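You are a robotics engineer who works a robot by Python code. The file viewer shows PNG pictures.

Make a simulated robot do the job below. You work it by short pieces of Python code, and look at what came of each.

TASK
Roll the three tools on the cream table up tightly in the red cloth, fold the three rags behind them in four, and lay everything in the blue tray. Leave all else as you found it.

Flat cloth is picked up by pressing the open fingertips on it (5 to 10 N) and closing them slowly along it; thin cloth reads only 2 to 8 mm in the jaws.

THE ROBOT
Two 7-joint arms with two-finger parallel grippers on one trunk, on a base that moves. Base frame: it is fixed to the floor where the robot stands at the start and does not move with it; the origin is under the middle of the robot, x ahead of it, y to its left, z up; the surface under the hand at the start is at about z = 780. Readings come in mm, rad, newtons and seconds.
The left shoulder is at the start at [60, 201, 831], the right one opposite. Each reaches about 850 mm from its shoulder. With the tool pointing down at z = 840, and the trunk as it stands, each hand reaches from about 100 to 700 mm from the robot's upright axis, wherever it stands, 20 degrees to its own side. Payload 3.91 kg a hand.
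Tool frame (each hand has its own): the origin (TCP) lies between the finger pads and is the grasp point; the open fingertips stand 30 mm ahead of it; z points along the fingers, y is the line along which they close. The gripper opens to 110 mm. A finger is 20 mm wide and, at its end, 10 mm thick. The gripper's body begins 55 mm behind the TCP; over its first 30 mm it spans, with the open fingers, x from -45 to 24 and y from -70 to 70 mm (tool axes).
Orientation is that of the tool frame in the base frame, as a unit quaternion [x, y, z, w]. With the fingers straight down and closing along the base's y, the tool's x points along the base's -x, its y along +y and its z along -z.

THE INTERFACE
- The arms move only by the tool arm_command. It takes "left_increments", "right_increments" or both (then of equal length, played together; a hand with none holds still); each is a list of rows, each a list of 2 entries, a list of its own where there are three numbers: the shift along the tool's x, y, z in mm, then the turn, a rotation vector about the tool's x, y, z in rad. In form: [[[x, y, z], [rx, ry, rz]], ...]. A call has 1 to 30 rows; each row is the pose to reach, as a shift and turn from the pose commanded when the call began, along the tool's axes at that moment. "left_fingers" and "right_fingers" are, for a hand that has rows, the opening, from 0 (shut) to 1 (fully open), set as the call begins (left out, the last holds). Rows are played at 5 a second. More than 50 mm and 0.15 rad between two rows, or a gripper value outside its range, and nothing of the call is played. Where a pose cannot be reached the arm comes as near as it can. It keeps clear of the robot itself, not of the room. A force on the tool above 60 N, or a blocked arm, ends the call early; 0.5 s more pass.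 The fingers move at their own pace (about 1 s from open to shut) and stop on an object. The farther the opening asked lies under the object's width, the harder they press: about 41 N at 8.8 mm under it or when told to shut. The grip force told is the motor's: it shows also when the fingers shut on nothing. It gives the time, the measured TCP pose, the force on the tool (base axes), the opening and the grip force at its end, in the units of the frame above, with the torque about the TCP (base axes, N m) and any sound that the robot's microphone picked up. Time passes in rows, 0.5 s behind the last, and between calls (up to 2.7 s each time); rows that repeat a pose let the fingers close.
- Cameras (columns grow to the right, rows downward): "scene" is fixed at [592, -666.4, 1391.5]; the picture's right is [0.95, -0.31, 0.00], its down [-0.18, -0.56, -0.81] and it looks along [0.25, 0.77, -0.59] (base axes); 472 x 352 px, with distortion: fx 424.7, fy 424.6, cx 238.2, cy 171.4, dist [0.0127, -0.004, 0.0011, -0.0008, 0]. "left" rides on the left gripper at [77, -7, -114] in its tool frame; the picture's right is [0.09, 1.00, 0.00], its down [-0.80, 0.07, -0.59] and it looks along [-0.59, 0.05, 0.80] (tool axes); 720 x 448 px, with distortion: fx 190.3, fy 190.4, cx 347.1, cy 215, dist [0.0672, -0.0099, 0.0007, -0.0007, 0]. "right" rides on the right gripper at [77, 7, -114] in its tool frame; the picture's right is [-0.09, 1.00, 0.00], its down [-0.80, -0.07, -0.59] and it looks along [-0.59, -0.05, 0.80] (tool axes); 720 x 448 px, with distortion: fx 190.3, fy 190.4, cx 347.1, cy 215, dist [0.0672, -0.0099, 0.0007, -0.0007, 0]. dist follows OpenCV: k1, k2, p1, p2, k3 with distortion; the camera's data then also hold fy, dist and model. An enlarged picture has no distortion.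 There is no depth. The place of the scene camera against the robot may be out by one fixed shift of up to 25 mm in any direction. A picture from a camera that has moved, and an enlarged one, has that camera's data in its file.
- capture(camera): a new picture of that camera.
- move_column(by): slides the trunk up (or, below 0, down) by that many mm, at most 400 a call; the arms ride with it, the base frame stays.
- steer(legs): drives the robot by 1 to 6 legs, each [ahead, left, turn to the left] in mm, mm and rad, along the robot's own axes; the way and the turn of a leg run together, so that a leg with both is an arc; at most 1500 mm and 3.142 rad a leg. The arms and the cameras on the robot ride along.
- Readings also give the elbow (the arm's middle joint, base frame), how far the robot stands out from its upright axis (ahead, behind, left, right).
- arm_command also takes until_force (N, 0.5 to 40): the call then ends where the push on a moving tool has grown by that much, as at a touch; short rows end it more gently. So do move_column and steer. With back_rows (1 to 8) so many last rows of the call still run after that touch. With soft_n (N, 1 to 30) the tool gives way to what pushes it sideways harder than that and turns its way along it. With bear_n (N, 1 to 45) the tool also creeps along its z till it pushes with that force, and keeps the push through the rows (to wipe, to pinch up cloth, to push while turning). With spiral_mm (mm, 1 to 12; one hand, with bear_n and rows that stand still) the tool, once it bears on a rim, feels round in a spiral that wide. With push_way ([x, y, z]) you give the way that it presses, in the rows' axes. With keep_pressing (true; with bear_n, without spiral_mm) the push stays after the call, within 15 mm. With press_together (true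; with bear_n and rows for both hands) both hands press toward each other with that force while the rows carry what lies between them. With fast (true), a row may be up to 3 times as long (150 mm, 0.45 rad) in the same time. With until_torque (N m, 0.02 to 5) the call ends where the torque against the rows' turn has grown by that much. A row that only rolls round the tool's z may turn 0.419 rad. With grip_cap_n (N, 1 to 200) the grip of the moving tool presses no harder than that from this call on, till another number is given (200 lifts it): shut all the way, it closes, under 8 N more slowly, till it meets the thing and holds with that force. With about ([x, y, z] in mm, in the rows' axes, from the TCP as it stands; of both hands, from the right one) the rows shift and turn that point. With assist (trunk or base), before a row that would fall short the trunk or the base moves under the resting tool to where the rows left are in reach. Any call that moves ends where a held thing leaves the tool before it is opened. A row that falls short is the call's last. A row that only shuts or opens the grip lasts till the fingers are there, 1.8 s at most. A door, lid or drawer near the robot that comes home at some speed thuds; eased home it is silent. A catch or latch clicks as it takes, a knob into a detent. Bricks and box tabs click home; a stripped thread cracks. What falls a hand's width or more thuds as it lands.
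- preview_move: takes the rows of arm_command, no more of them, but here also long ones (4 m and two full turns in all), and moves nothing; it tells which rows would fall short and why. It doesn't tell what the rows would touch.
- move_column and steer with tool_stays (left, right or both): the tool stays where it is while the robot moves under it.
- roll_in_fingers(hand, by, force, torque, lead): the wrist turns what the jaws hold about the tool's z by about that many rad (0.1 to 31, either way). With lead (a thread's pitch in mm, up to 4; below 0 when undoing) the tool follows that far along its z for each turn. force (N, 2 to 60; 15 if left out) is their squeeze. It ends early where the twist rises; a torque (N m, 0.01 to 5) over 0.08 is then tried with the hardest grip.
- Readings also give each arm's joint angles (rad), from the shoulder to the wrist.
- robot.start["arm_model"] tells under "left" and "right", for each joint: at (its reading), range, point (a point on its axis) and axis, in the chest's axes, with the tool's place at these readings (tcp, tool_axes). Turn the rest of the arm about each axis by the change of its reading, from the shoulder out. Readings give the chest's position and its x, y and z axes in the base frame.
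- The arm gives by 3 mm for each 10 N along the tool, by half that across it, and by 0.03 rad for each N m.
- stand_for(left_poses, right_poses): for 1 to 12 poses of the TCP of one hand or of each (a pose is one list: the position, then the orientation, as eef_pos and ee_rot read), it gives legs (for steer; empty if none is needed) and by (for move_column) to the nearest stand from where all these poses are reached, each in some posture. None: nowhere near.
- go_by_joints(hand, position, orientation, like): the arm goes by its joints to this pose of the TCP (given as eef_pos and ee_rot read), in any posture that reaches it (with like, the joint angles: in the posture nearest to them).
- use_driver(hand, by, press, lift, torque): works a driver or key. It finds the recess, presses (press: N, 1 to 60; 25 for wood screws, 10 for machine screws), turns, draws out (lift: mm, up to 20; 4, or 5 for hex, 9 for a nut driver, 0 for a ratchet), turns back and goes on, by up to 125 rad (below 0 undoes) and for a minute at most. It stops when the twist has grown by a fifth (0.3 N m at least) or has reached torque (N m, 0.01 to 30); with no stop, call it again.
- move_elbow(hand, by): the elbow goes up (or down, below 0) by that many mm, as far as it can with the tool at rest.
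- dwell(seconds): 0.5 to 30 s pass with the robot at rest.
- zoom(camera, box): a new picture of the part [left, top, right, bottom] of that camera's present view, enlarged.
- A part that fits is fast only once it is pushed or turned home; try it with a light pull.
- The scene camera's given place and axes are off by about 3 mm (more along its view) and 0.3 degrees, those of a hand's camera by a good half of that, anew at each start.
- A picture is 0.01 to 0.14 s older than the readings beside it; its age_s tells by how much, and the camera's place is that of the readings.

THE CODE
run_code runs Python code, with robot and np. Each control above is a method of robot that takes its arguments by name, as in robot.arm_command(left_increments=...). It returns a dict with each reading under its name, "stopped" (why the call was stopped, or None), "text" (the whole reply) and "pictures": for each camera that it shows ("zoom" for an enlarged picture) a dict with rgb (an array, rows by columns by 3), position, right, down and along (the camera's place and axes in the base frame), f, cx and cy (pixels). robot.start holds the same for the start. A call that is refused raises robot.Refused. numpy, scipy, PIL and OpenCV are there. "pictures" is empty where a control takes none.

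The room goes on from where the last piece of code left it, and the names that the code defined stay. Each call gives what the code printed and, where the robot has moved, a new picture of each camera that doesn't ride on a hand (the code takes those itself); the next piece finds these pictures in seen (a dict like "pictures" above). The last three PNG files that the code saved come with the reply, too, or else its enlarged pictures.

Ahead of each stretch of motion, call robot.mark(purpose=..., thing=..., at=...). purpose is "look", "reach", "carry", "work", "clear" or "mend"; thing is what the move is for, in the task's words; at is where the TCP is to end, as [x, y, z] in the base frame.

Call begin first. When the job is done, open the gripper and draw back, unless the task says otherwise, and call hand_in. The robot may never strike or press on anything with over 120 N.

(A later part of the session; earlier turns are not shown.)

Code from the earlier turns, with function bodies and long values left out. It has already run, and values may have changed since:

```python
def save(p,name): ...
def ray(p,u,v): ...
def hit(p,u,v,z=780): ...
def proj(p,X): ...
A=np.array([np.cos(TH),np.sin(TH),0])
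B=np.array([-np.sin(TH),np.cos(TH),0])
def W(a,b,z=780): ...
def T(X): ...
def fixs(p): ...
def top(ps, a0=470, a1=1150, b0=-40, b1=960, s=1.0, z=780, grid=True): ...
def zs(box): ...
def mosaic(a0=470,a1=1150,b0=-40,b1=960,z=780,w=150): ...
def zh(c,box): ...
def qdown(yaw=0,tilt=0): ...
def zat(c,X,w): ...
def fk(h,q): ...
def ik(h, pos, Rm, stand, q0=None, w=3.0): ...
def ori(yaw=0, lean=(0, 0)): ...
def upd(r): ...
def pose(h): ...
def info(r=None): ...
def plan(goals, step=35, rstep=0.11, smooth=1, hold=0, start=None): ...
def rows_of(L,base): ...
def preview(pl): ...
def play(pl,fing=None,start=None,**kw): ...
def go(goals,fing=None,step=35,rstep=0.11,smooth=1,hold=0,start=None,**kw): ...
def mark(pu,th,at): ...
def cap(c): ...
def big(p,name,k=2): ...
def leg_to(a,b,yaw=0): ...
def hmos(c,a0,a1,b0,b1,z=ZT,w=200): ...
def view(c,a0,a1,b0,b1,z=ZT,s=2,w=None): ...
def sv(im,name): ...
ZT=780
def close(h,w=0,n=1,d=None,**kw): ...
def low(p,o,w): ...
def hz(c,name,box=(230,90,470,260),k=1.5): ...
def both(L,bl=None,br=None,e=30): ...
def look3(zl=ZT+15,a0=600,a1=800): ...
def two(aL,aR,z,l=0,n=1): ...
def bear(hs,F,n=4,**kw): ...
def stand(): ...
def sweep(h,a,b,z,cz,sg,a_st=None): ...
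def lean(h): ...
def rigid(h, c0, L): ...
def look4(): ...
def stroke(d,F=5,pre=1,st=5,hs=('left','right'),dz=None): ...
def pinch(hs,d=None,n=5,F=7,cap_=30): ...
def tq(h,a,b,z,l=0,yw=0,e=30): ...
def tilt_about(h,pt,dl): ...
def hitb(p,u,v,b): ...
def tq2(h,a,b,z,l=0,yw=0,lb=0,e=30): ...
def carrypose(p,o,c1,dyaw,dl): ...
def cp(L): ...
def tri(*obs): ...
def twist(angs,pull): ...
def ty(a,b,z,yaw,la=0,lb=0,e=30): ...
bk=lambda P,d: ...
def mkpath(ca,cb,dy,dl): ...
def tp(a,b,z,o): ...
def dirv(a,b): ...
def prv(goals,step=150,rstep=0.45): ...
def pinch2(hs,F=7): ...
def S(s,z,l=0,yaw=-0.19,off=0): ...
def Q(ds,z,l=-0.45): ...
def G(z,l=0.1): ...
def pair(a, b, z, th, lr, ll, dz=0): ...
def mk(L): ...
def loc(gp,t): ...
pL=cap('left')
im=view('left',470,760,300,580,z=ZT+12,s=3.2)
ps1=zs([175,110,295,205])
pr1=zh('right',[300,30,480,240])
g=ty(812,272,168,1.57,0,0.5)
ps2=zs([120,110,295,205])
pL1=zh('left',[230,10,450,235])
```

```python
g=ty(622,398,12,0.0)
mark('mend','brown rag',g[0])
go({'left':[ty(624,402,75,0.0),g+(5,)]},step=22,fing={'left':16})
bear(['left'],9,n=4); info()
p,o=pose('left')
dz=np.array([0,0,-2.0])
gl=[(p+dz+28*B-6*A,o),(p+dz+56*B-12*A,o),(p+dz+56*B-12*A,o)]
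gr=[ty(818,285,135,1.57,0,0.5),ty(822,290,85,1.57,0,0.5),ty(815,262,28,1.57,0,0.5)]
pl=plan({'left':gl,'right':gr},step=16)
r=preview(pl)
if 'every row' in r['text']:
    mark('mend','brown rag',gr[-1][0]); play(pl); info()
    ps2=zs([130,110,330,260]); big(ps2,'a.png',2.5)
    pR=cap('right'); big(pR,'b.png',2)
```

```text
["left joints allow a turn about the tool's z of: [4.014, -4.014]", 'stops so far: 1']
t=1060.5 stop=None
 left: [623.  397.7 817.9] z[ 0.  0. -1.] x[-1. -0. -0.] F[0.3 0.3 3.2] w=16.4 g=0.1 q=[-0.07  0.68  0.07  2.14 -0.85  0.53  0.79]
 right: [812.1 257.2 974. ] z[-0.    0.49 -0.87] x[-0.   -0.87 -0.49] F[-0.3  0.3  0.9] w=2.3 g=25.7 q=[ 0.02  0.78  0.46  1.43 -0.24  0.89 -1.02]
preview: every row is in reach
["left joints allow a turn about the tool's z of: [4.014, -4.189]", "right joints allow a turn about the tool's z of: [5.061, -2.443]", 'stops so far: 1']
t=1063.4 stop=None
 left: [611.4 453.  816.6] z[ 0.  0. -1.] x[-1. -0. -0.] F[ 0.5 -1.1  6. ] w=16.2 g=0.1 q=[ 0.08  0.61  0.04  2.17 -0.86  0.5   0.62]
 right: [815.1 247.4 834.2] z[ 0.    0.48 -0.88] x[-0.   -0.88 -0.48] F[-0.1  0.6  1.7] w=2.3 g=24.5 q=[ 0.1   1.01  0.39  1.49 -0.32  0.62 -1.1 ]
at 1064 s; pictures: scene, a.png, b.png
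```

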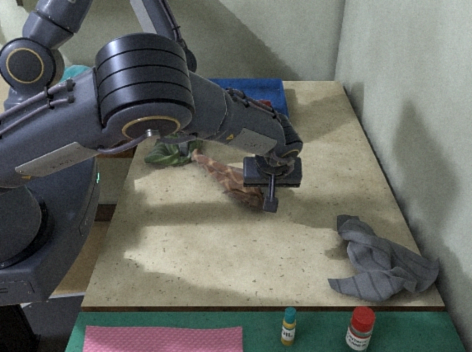

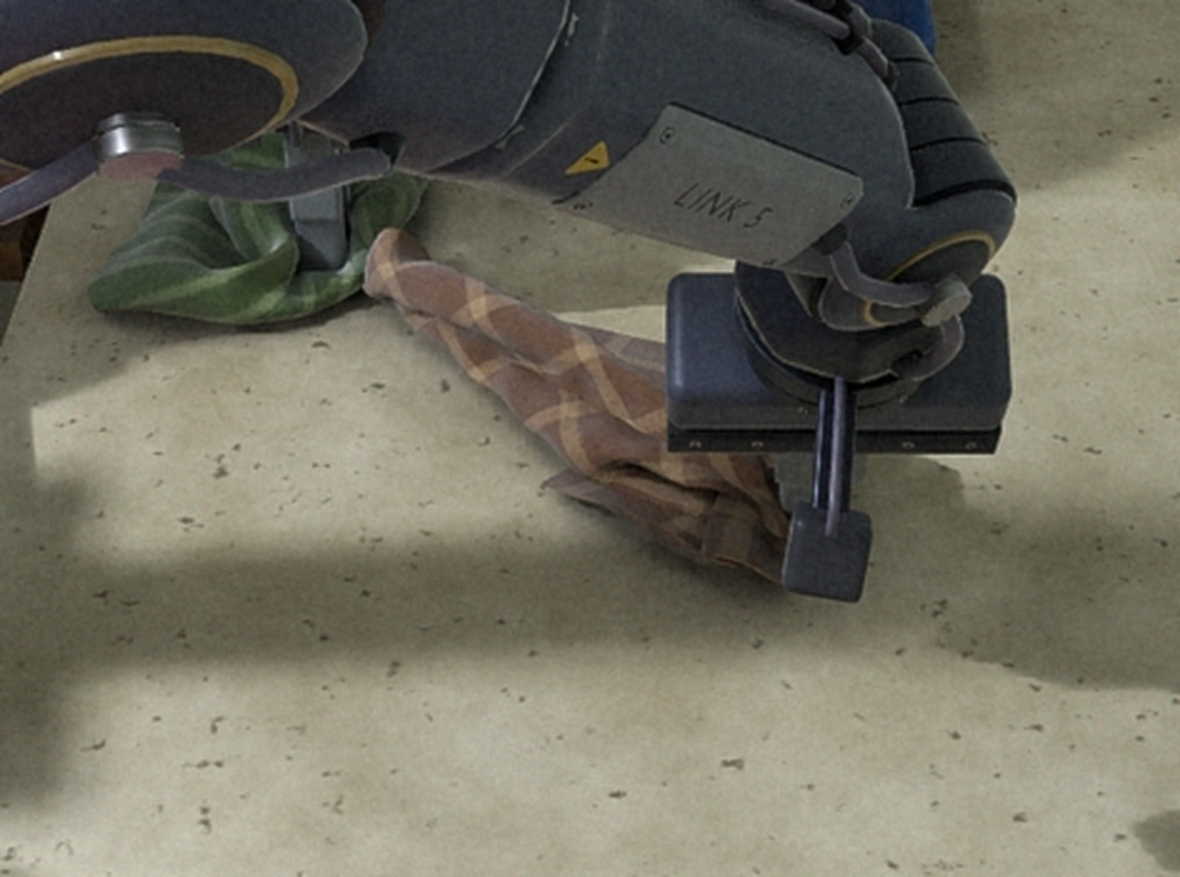

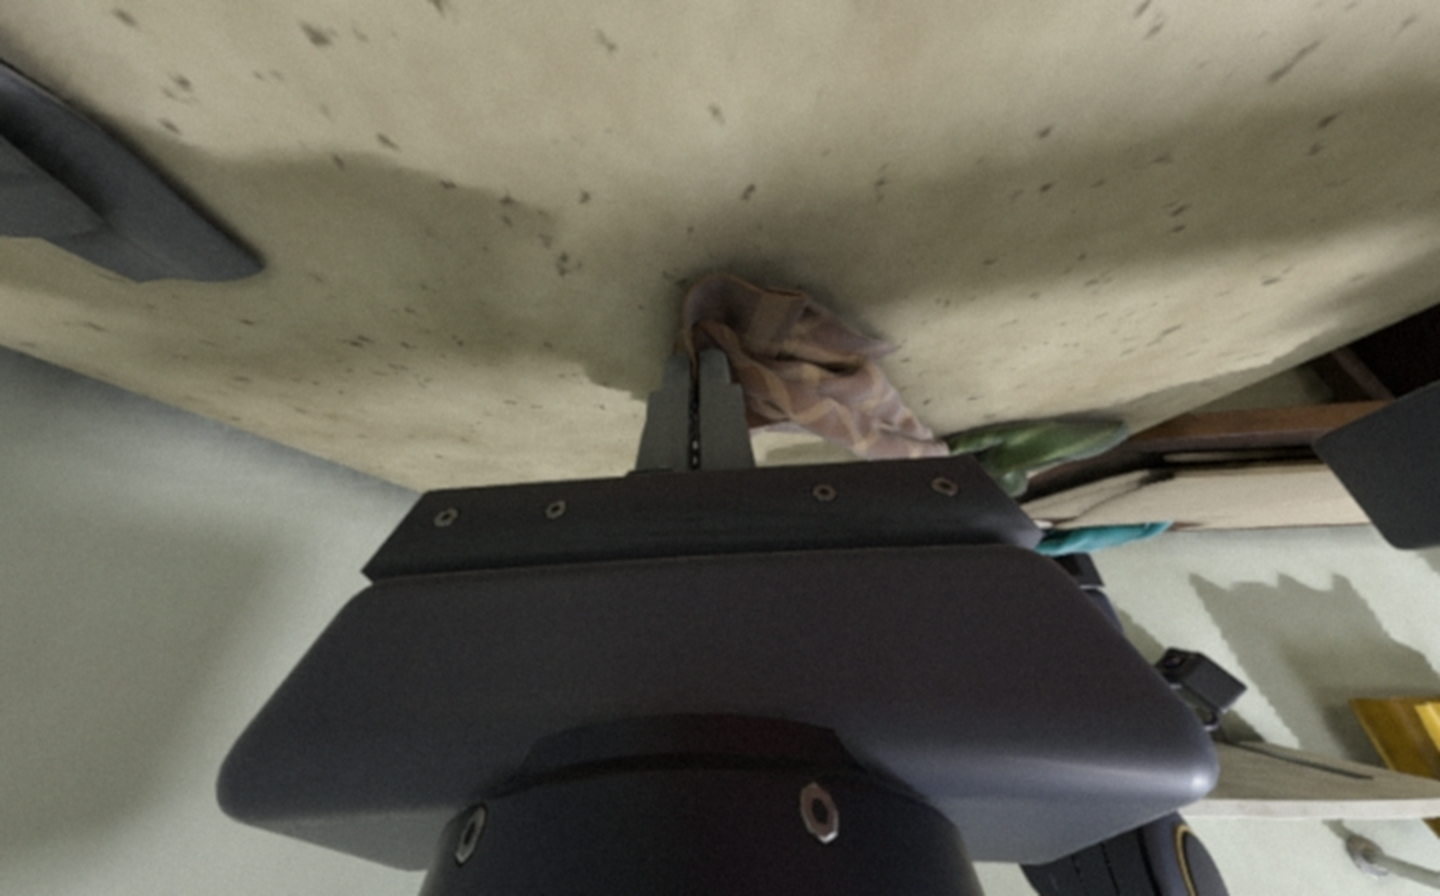

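```python
mark('mend','brown rag',ty(830,260,190,0.0)[0])
close('right',40,n=2)
gr=[ty(818,245,75,1.5,0,0.4),ty(830,245,150,0.8,0,0.15),ty(835,255,190,0.0,0,0)]
pl=plan({'right':gr},step=35,rstep=0.14)
r=preview(pl)
if 'every row' in r['text']:
    play(pl); info()
    pR=cap('right'); big(pR,'b.png',2)
    im=view('right',590,930,160,500,z=ZT+12,s=2.8); sv(im,'c.png')
    ps2=zs([170,130,310,235]); big(ps2,'a.png',2.5)
```

```text
preview: every row is in reach
["right joints allow a turn about the tool's z of: [2.793, -3.84]", 'stops so far: 1']
t=1072.9 stop=None
 left: [611.3 453.3 816.6] z[ 0.  0. -1.] x[-1. -0. -0.] F[ 0.2 -0.8  6.4] w=16.2 g=0.0 q=[ 0.08  0.61  0.04  2.17 -0.86  0.5   0.62]
 right: [834.3 256.2 999.6] z[ 0. -0. -1.] x[-1.  0. -0.] F[-1.9 -4.6 -2.6] w=40.3 g=0.1 q=[-0.52  0.91 -0.18  1.06 -0.19  1.32  0.59]
at 1073 s; pictures: scene, b.png, c.png, a.png
```

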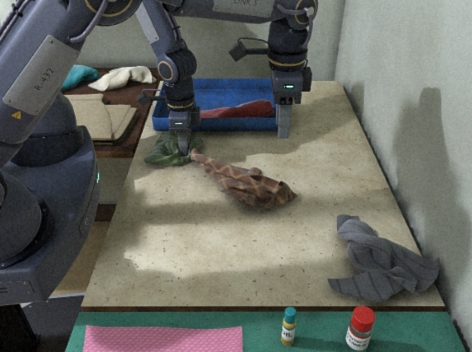

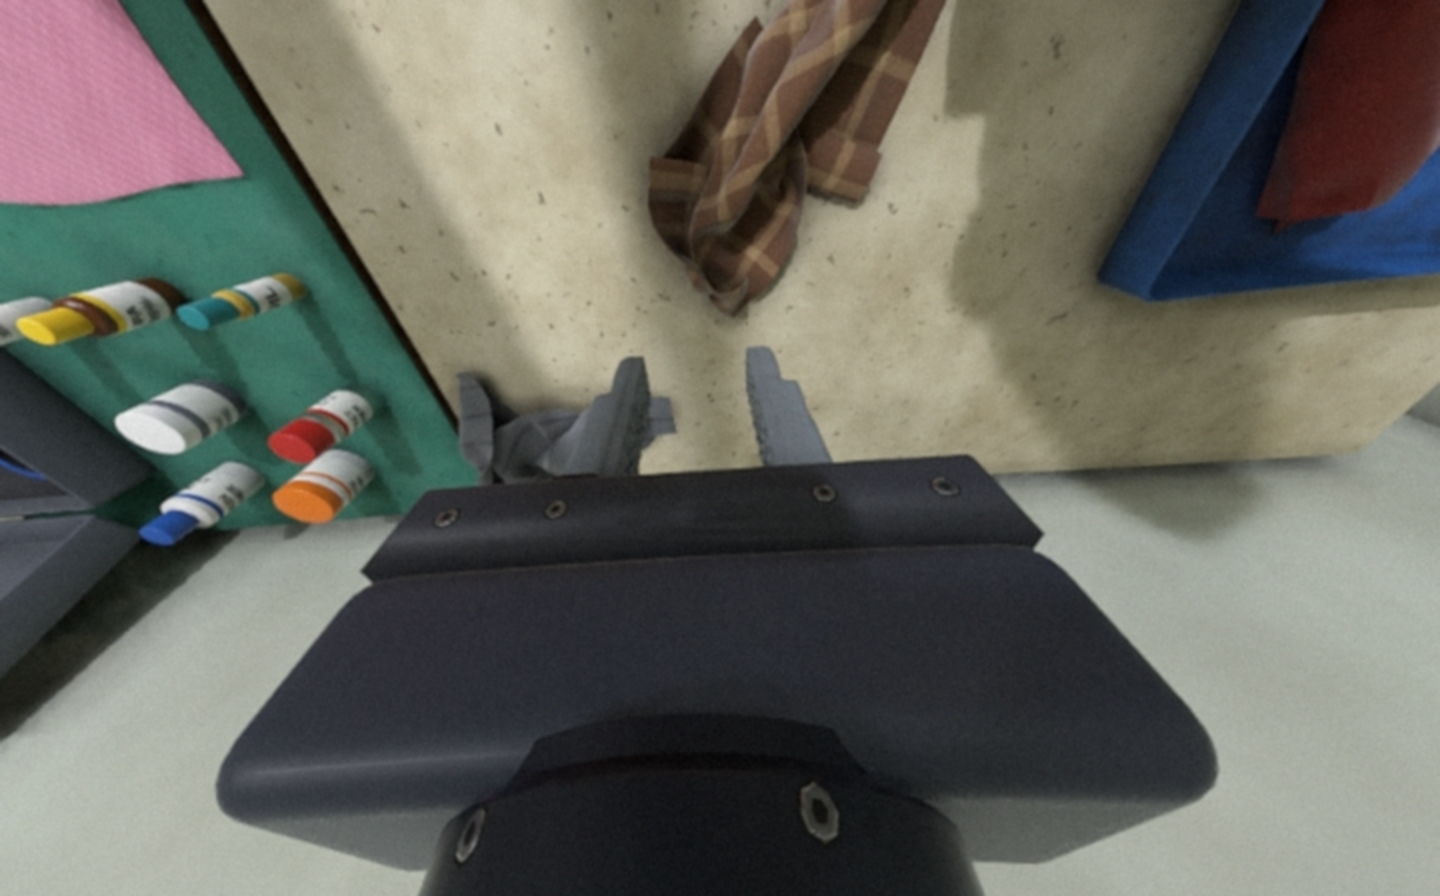

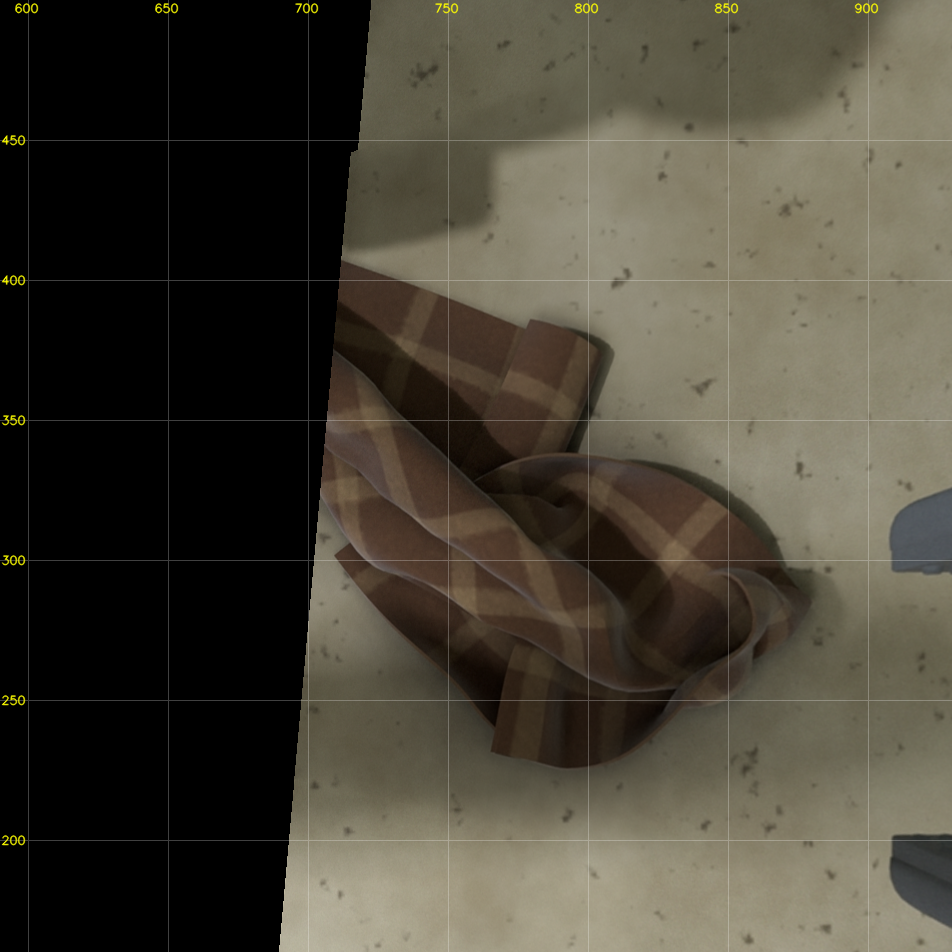

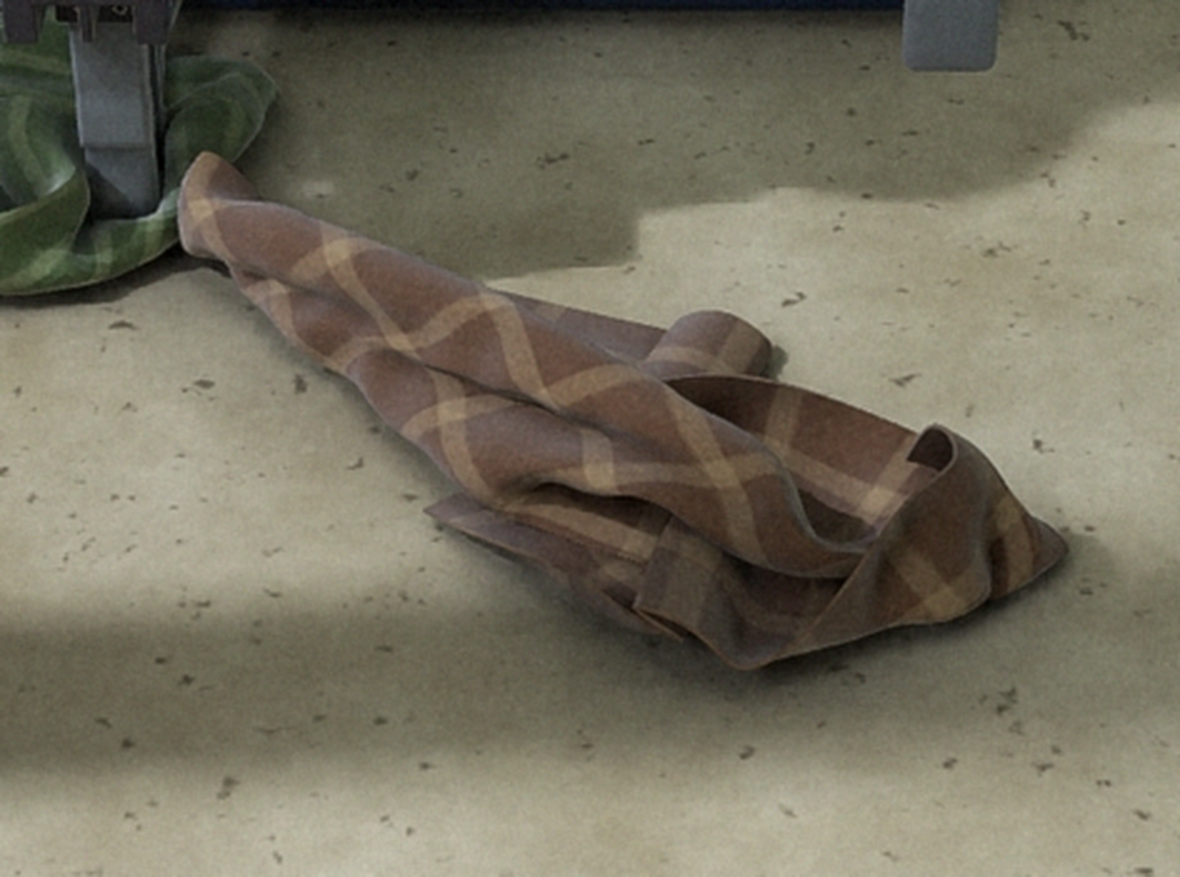

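```python
pr1=zh('right',[310,0,480,170]); big(pr1,'a.png',2)
pr2=zh('right',[320,95,420,165]); big(pr2,'b.png',2)
ps3=zs([235,158,302,210]); big(ps3,'c.png',2.5)
```

```text
at 1073 s; pictures: a.png, b.png, c.png
```

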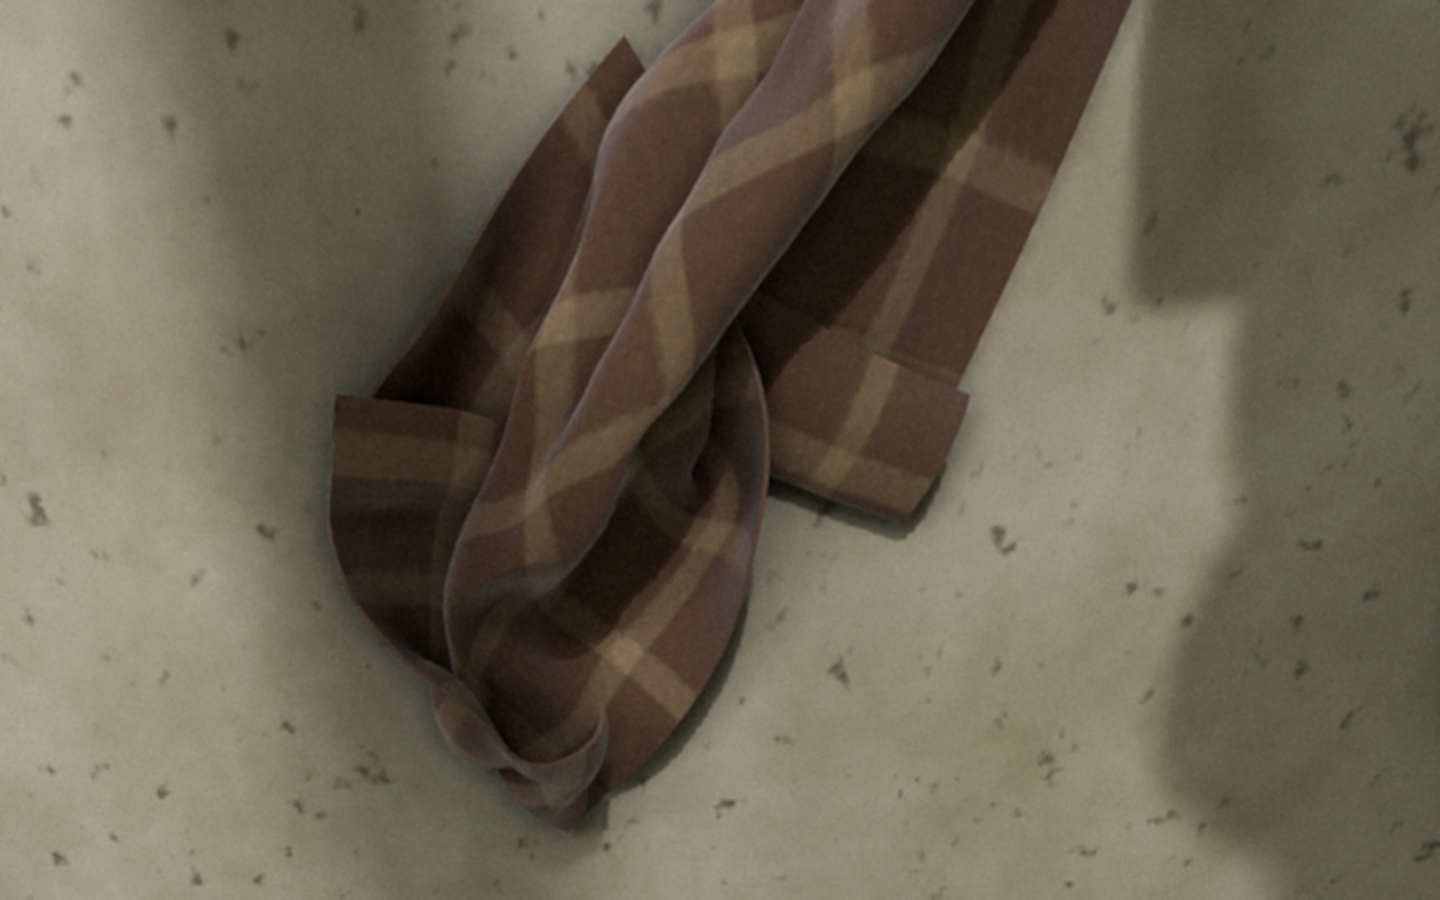

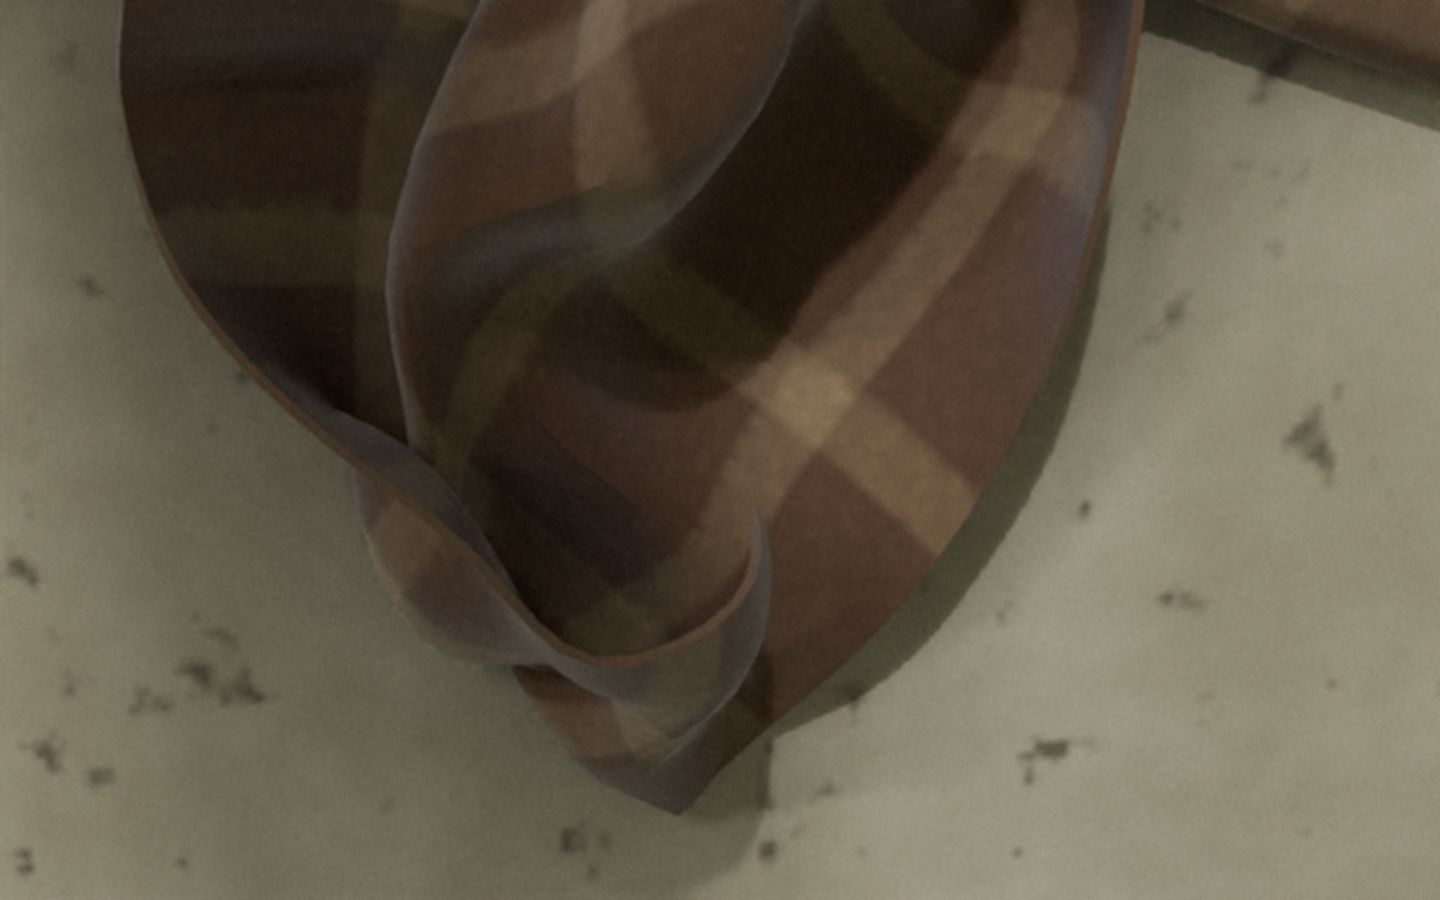

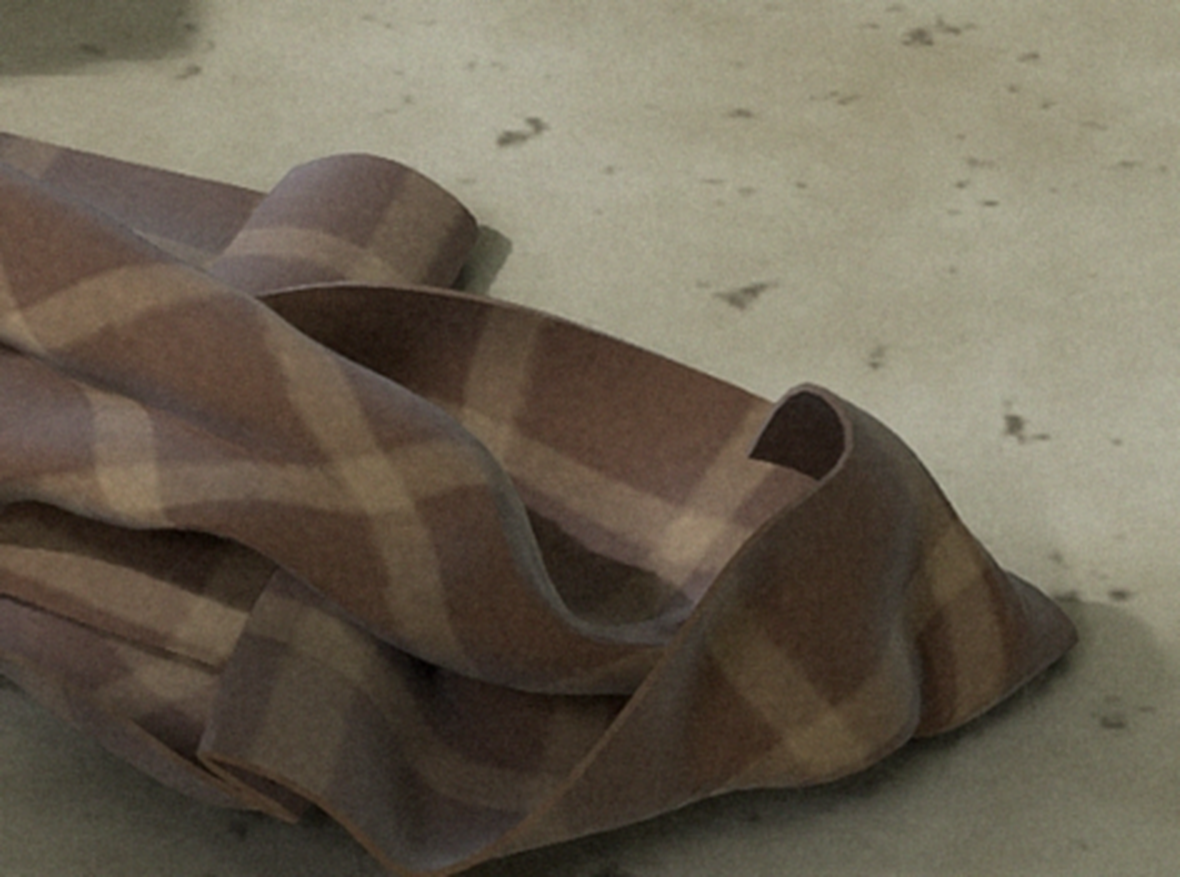

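```python
print('X',tri((pr1,625/2,38/2),(ps2,425/2.5,511/2.5)))
print('C3',tri((pr2,755/2,508/2),(ps3,752/2.5,458/2.5)),'top',tri((pr2,720/2,620/2),(ps3,812/2.5,386/2.5)))
print('pleat',tri((pr1,336/2,395/2),(ps3,200/2.5,755/2.5)))
print('Y',[T(hit(pr1,968/2,394/2,ZT+z)).round(0)[:2] for z in(3,10,20)],tri((pr1,950/2,450/2),(ps3,355/2.5,155/2.5)))
gl=[ty(613,453,60,0.0),ty(660,440,110,0.0),ty(720,410,120,-0.2)]
mark('mend','brown rag',gl[-1][0])
go({'left':gl},step=28,fing={'left':40}); info()
pL=cap('left'); big(pL,'a.png',2)
im=view('left',560,830,280,540,z=ZT+12,s=3.4); sv(im,'b.png')
```

```text
X (array([7.083e+02, 3.035e+02, 3.000e-01]), array([0.4, 0.4]))
C3 (array([839.3, 294.4,  24.8]), array([0.1, 0.1])) top (array([846.2, 288.6,  41.4]), array([0.4, 0.4]))
pleat (array([765.1, 233.1,  25.1]), array([0., 0.]))
Y [array([780., 389.]), array([779., 387.]), array([778., 383.])] (array([790.1, 384.1,  10.4]), array([0.4, 0.4]))
["left joints allow a turn about the tool's z of: [3.665, -4.014]", 'stops so far: 1']
t=1075.3 stop=None
 left: [719.  411.5 928.5] z[ 0. -0. -1.] x[-0.98  0.2  -0.  ] F[-0.1  0.4  0.6] w=40.1 g=0.1 q=[ 0.02  0.58  0.27  1.74 -0.59  0.99  0.27]
 right: [834.6 256.3 999.6] z[ 0. -0. -1.] x[-1.  0. -0.] F[-1.7 -4.8 -2.5] w=40.3 g=0.1 q=[-0.52  0.9  -0.18  1.06 -0.19  1.32  0.59]
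at 1075 s; pictures: scene, a.png, b.png
```

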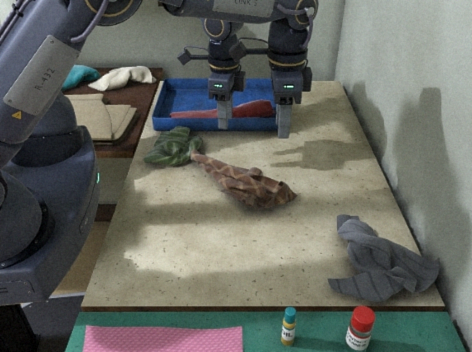

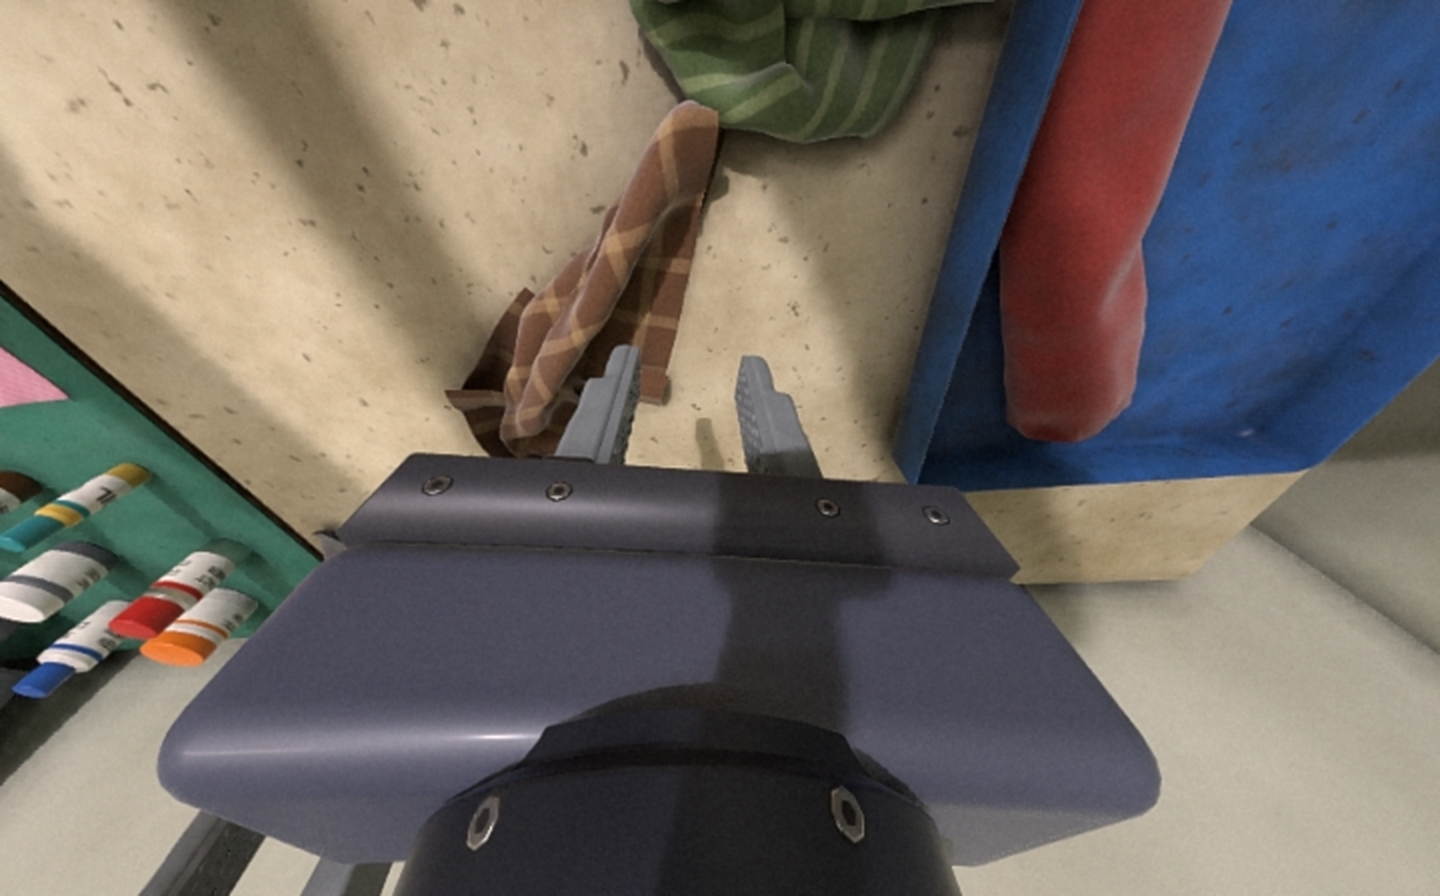

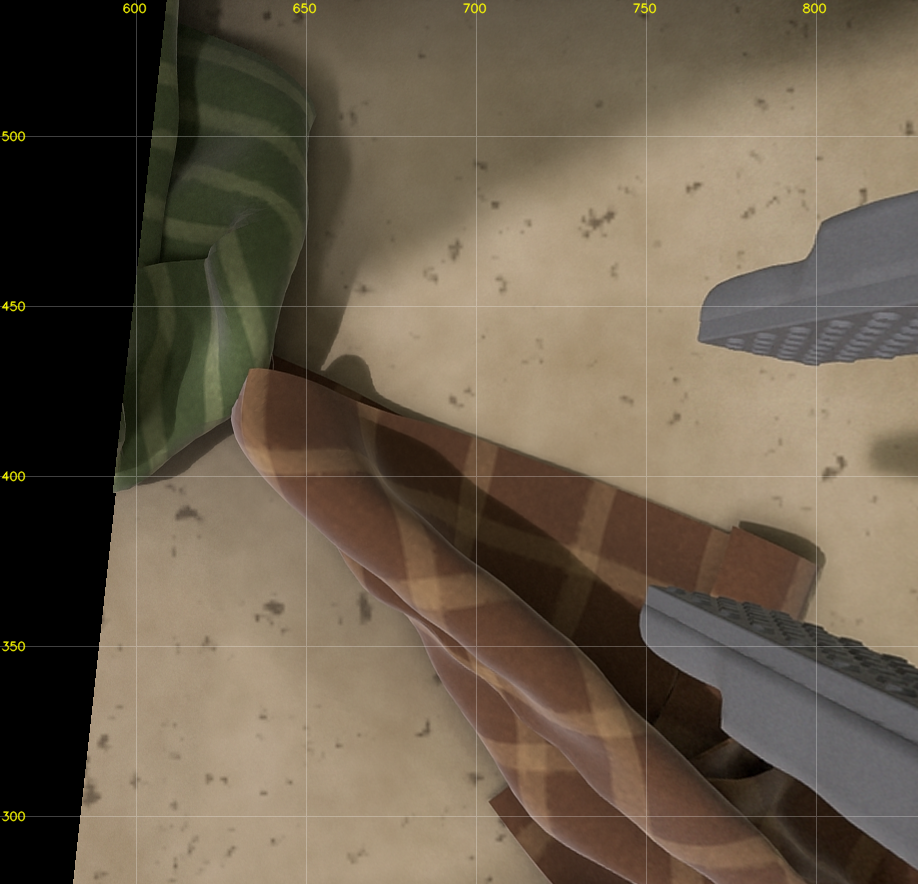

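```python
pL1=zh('left',[305,25,395,105]); big(pL1,'a.png',2)
ps3=zs([180,140,220,172]); big(ps3,'c.png',2.5)
pL2=zh('left',[290,150,360,215]); big(pL2,'b.png',2)
```

```text
at 1075 s; pictures: a.png, c.png, b.png
```

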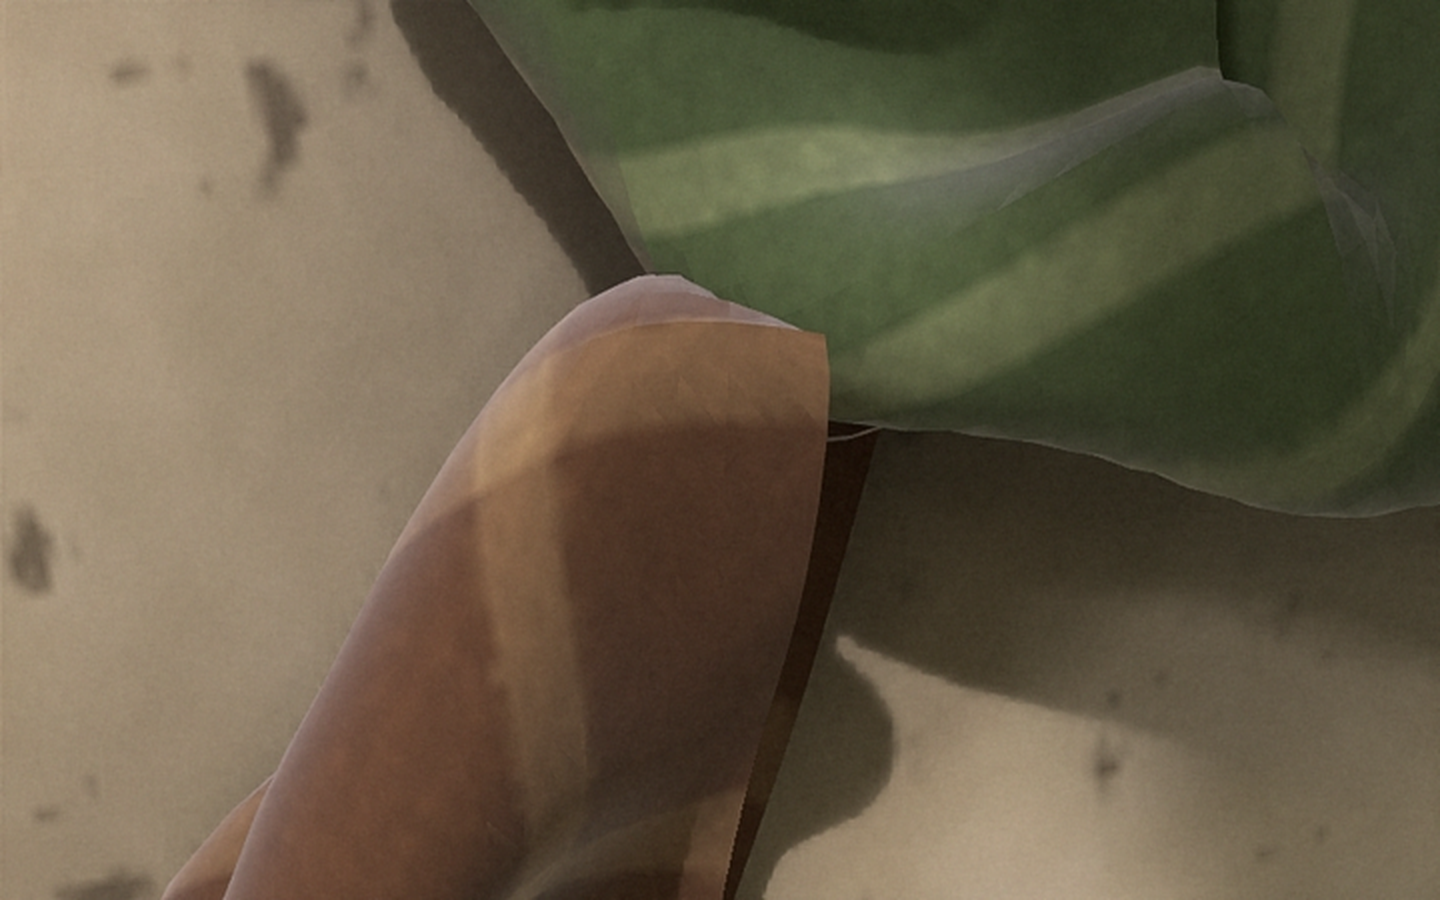

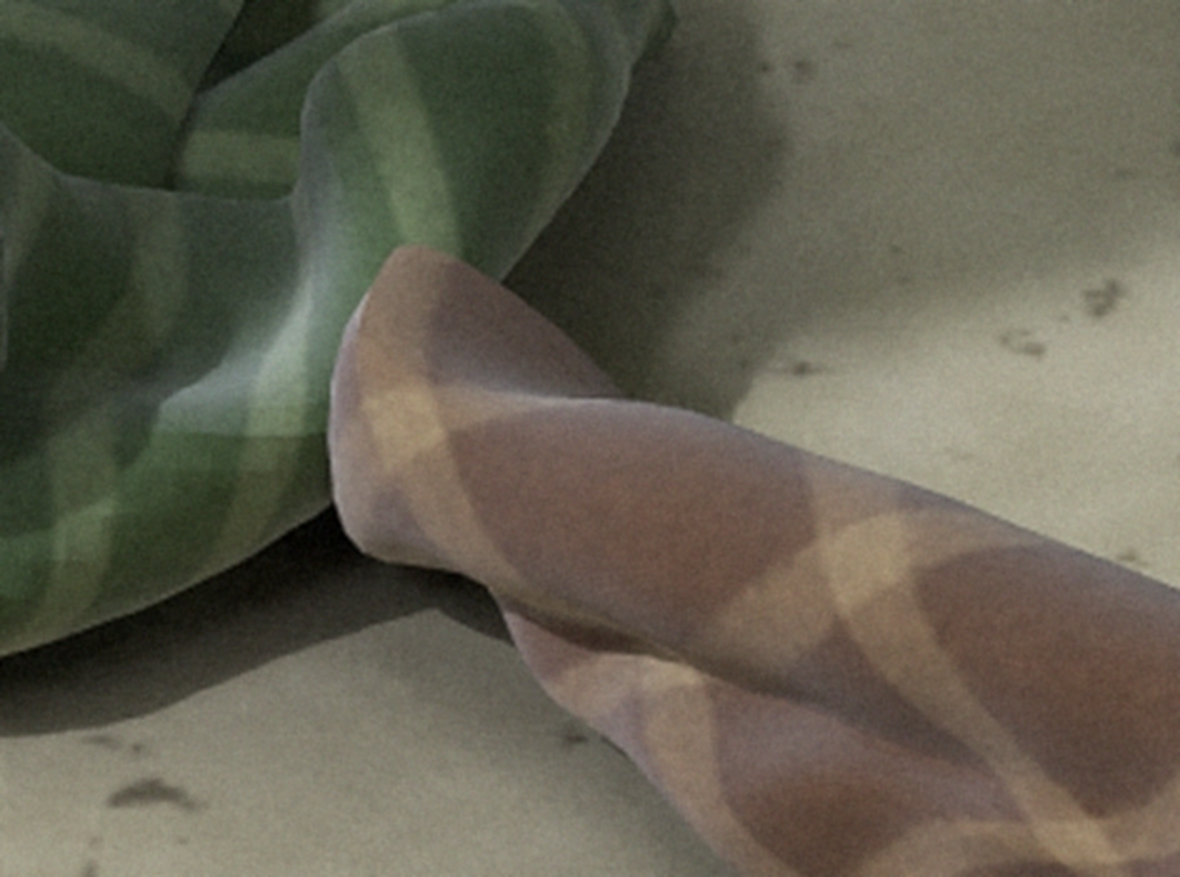

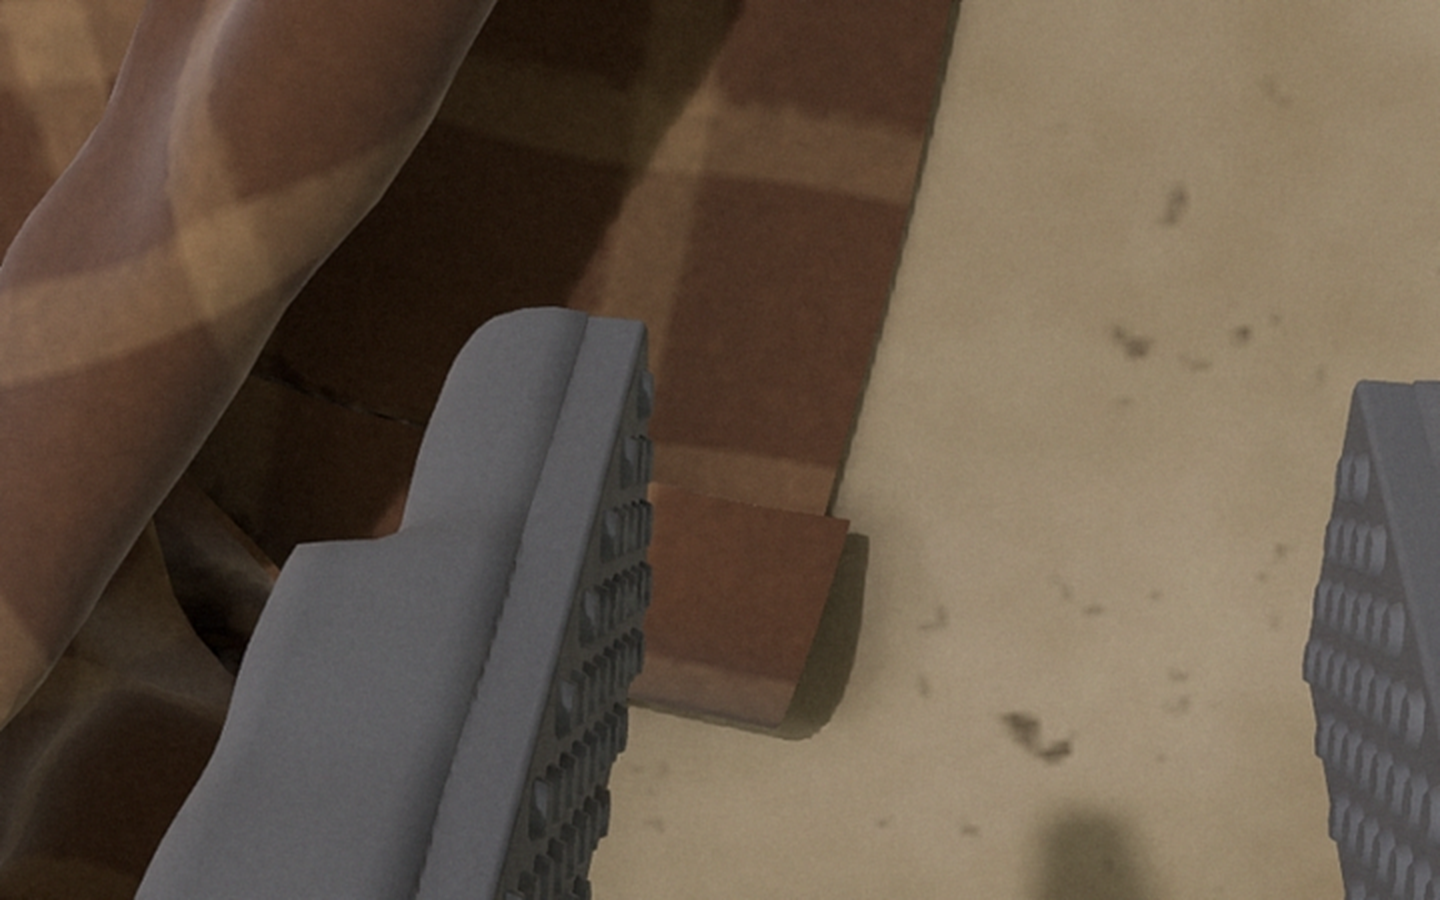

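```python
g=ty(727,279,5,0.72,0.1,0.1)
gr=[ty(760,255,90,0.5,0.05,0.05),bk(g,35),g+(3,)]
gl=[ty(745,435,120,-0.6),ty(760,440,120,-0.9),ty(770,445,120,-1.1)]
pl=plan({'right':gr,'left':gl},step=32)
r=preview(pl)
if 'every row' in r['text']:
    mark('mend','brown rag',g[0]); play(pl,fing={'right':0,'left':40})
    bear(['right'],7,n=3); info()
    pr1=zh('right',[280,120,430,220]); big(pr1,'a.png',2)
```

```text
preview: every row is in reach
["left joints allow a turn about the tool's z of: [2.618, -4.887]", "right joints allow a turn about the tool's z of: [4.014, -3.665]", 'stops so far: 1']
t=1079.8 stop=None
 left: [769.8 443.9 930.1] z[-0.   -0.01 -1.  ] x[-0.46  0.89 -0.  ] F[-0.3  0.5  1. ] w=40.1 g=0.1 q=[ 0.19  0.71  0.45  1.52 -0.7   1.14 -0.68]
 right: [724.3 276.6 811.3] z[ 0.1   0.1  -0.99] x[-0.74 -0.65 -0.14] F[-2.  -3.4  8.3] w=0.0 g=4.0 q=[-0.53  0.98 -0.1   1.72 -0.44  0.5   0.24]
at 1080 s; pictures: scene, a.png
```

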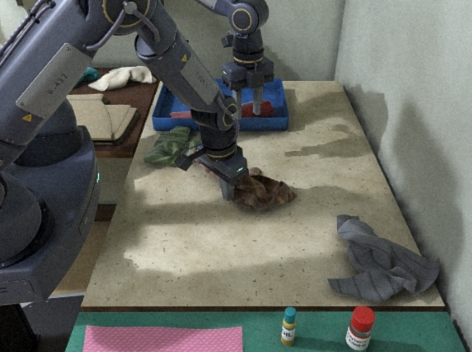

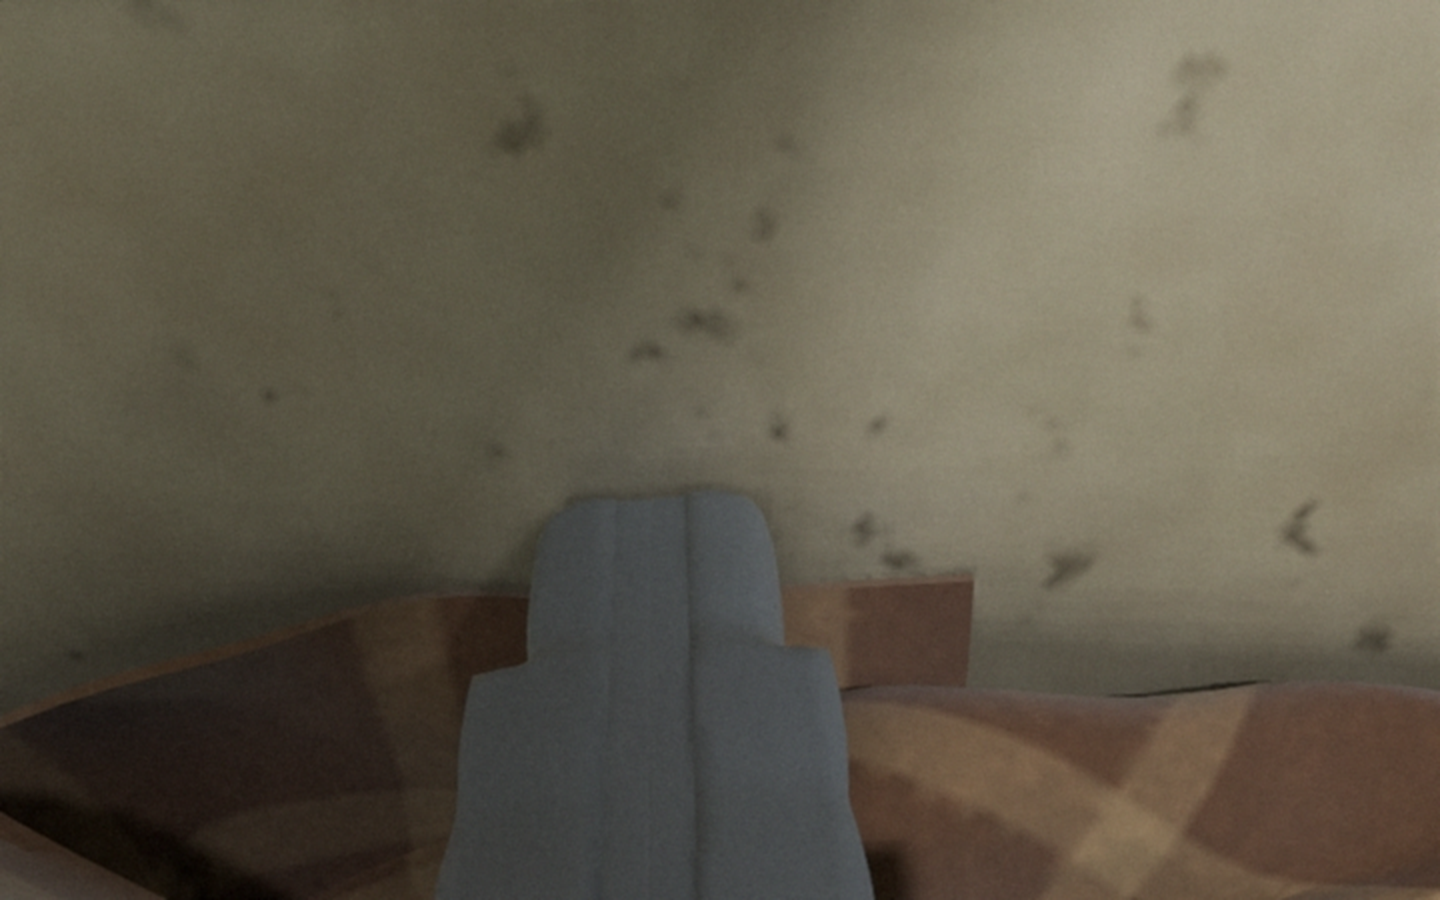

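```python
mark('mend','brown rag',ty(672,205,2,0.72)[0])
go({'right':[ty(729,281,8,0.72,0.02,0.02)+(2,),ty(732,283,3,0.72,-0.04,-0.04)+(2,)]},smooth=0)
bear(['right'],7,n=3); info()
p,o=pose('right')
go({'right':[(p-45*A-35*B,o,4),(p-62*A-75*B,o,3)]},bear_n=7); info()
ps2=zs([170,130,310,235]); big(ps2,'a.png',2.5)
pL=cap('left'); big(pL,'b.png',2)
```

```text
["right joints allow a turn about the tool's z of: [3.665, -3.665]", 'stops so far: 1']
t=1081.7 stop=None
 left: [770.  444.  929.9] z[-0.   -0.01 -1.  ] x[-0.46  0.89 -0.  ] F[0.  0.5 0.7] w=40.1 g=0.0 q=[ 0.19  0.72  0.45  1.52 -0.7   1.14 -0.68]
 right: [732.9 284.1 812.1] z[-0.04 -0.04 -1.  ] x[-0.75 -0.66  0.05] F[-2.1 -3.5  8.3] w=0.0 g=3.7 q=[-0.51  1.07 -0.05  1.5  -0.38  0.83  0.18]
["right joints allow a turn about the tool's z of: [4.014, -3.84]", 'stops so far: 1']
t=1083.9 stop=None
 left: [770.1 444.  929.9] z[-0.   -0.01 -1.  ] x[-0.46  0.89 -0.  ] F[-0.1  0.5  0.8] w=40.1 g=0.0 q=[ 0.19  0.71  0.45  1.52 -0.7   1.14 -0.68]
 right: [671.3 210.8 812.1] z[-0.04 -0.04 -1.  ] x[-0.75 -0.66  0.05] F[-0.8 -1.3  5.4] w=0.0 g=3.8 q=[-0.5   0.89 -0.11  1.88 -0.43  0.61  0.22]
at 1084 s; pictures: scene, a.png, b.png
```

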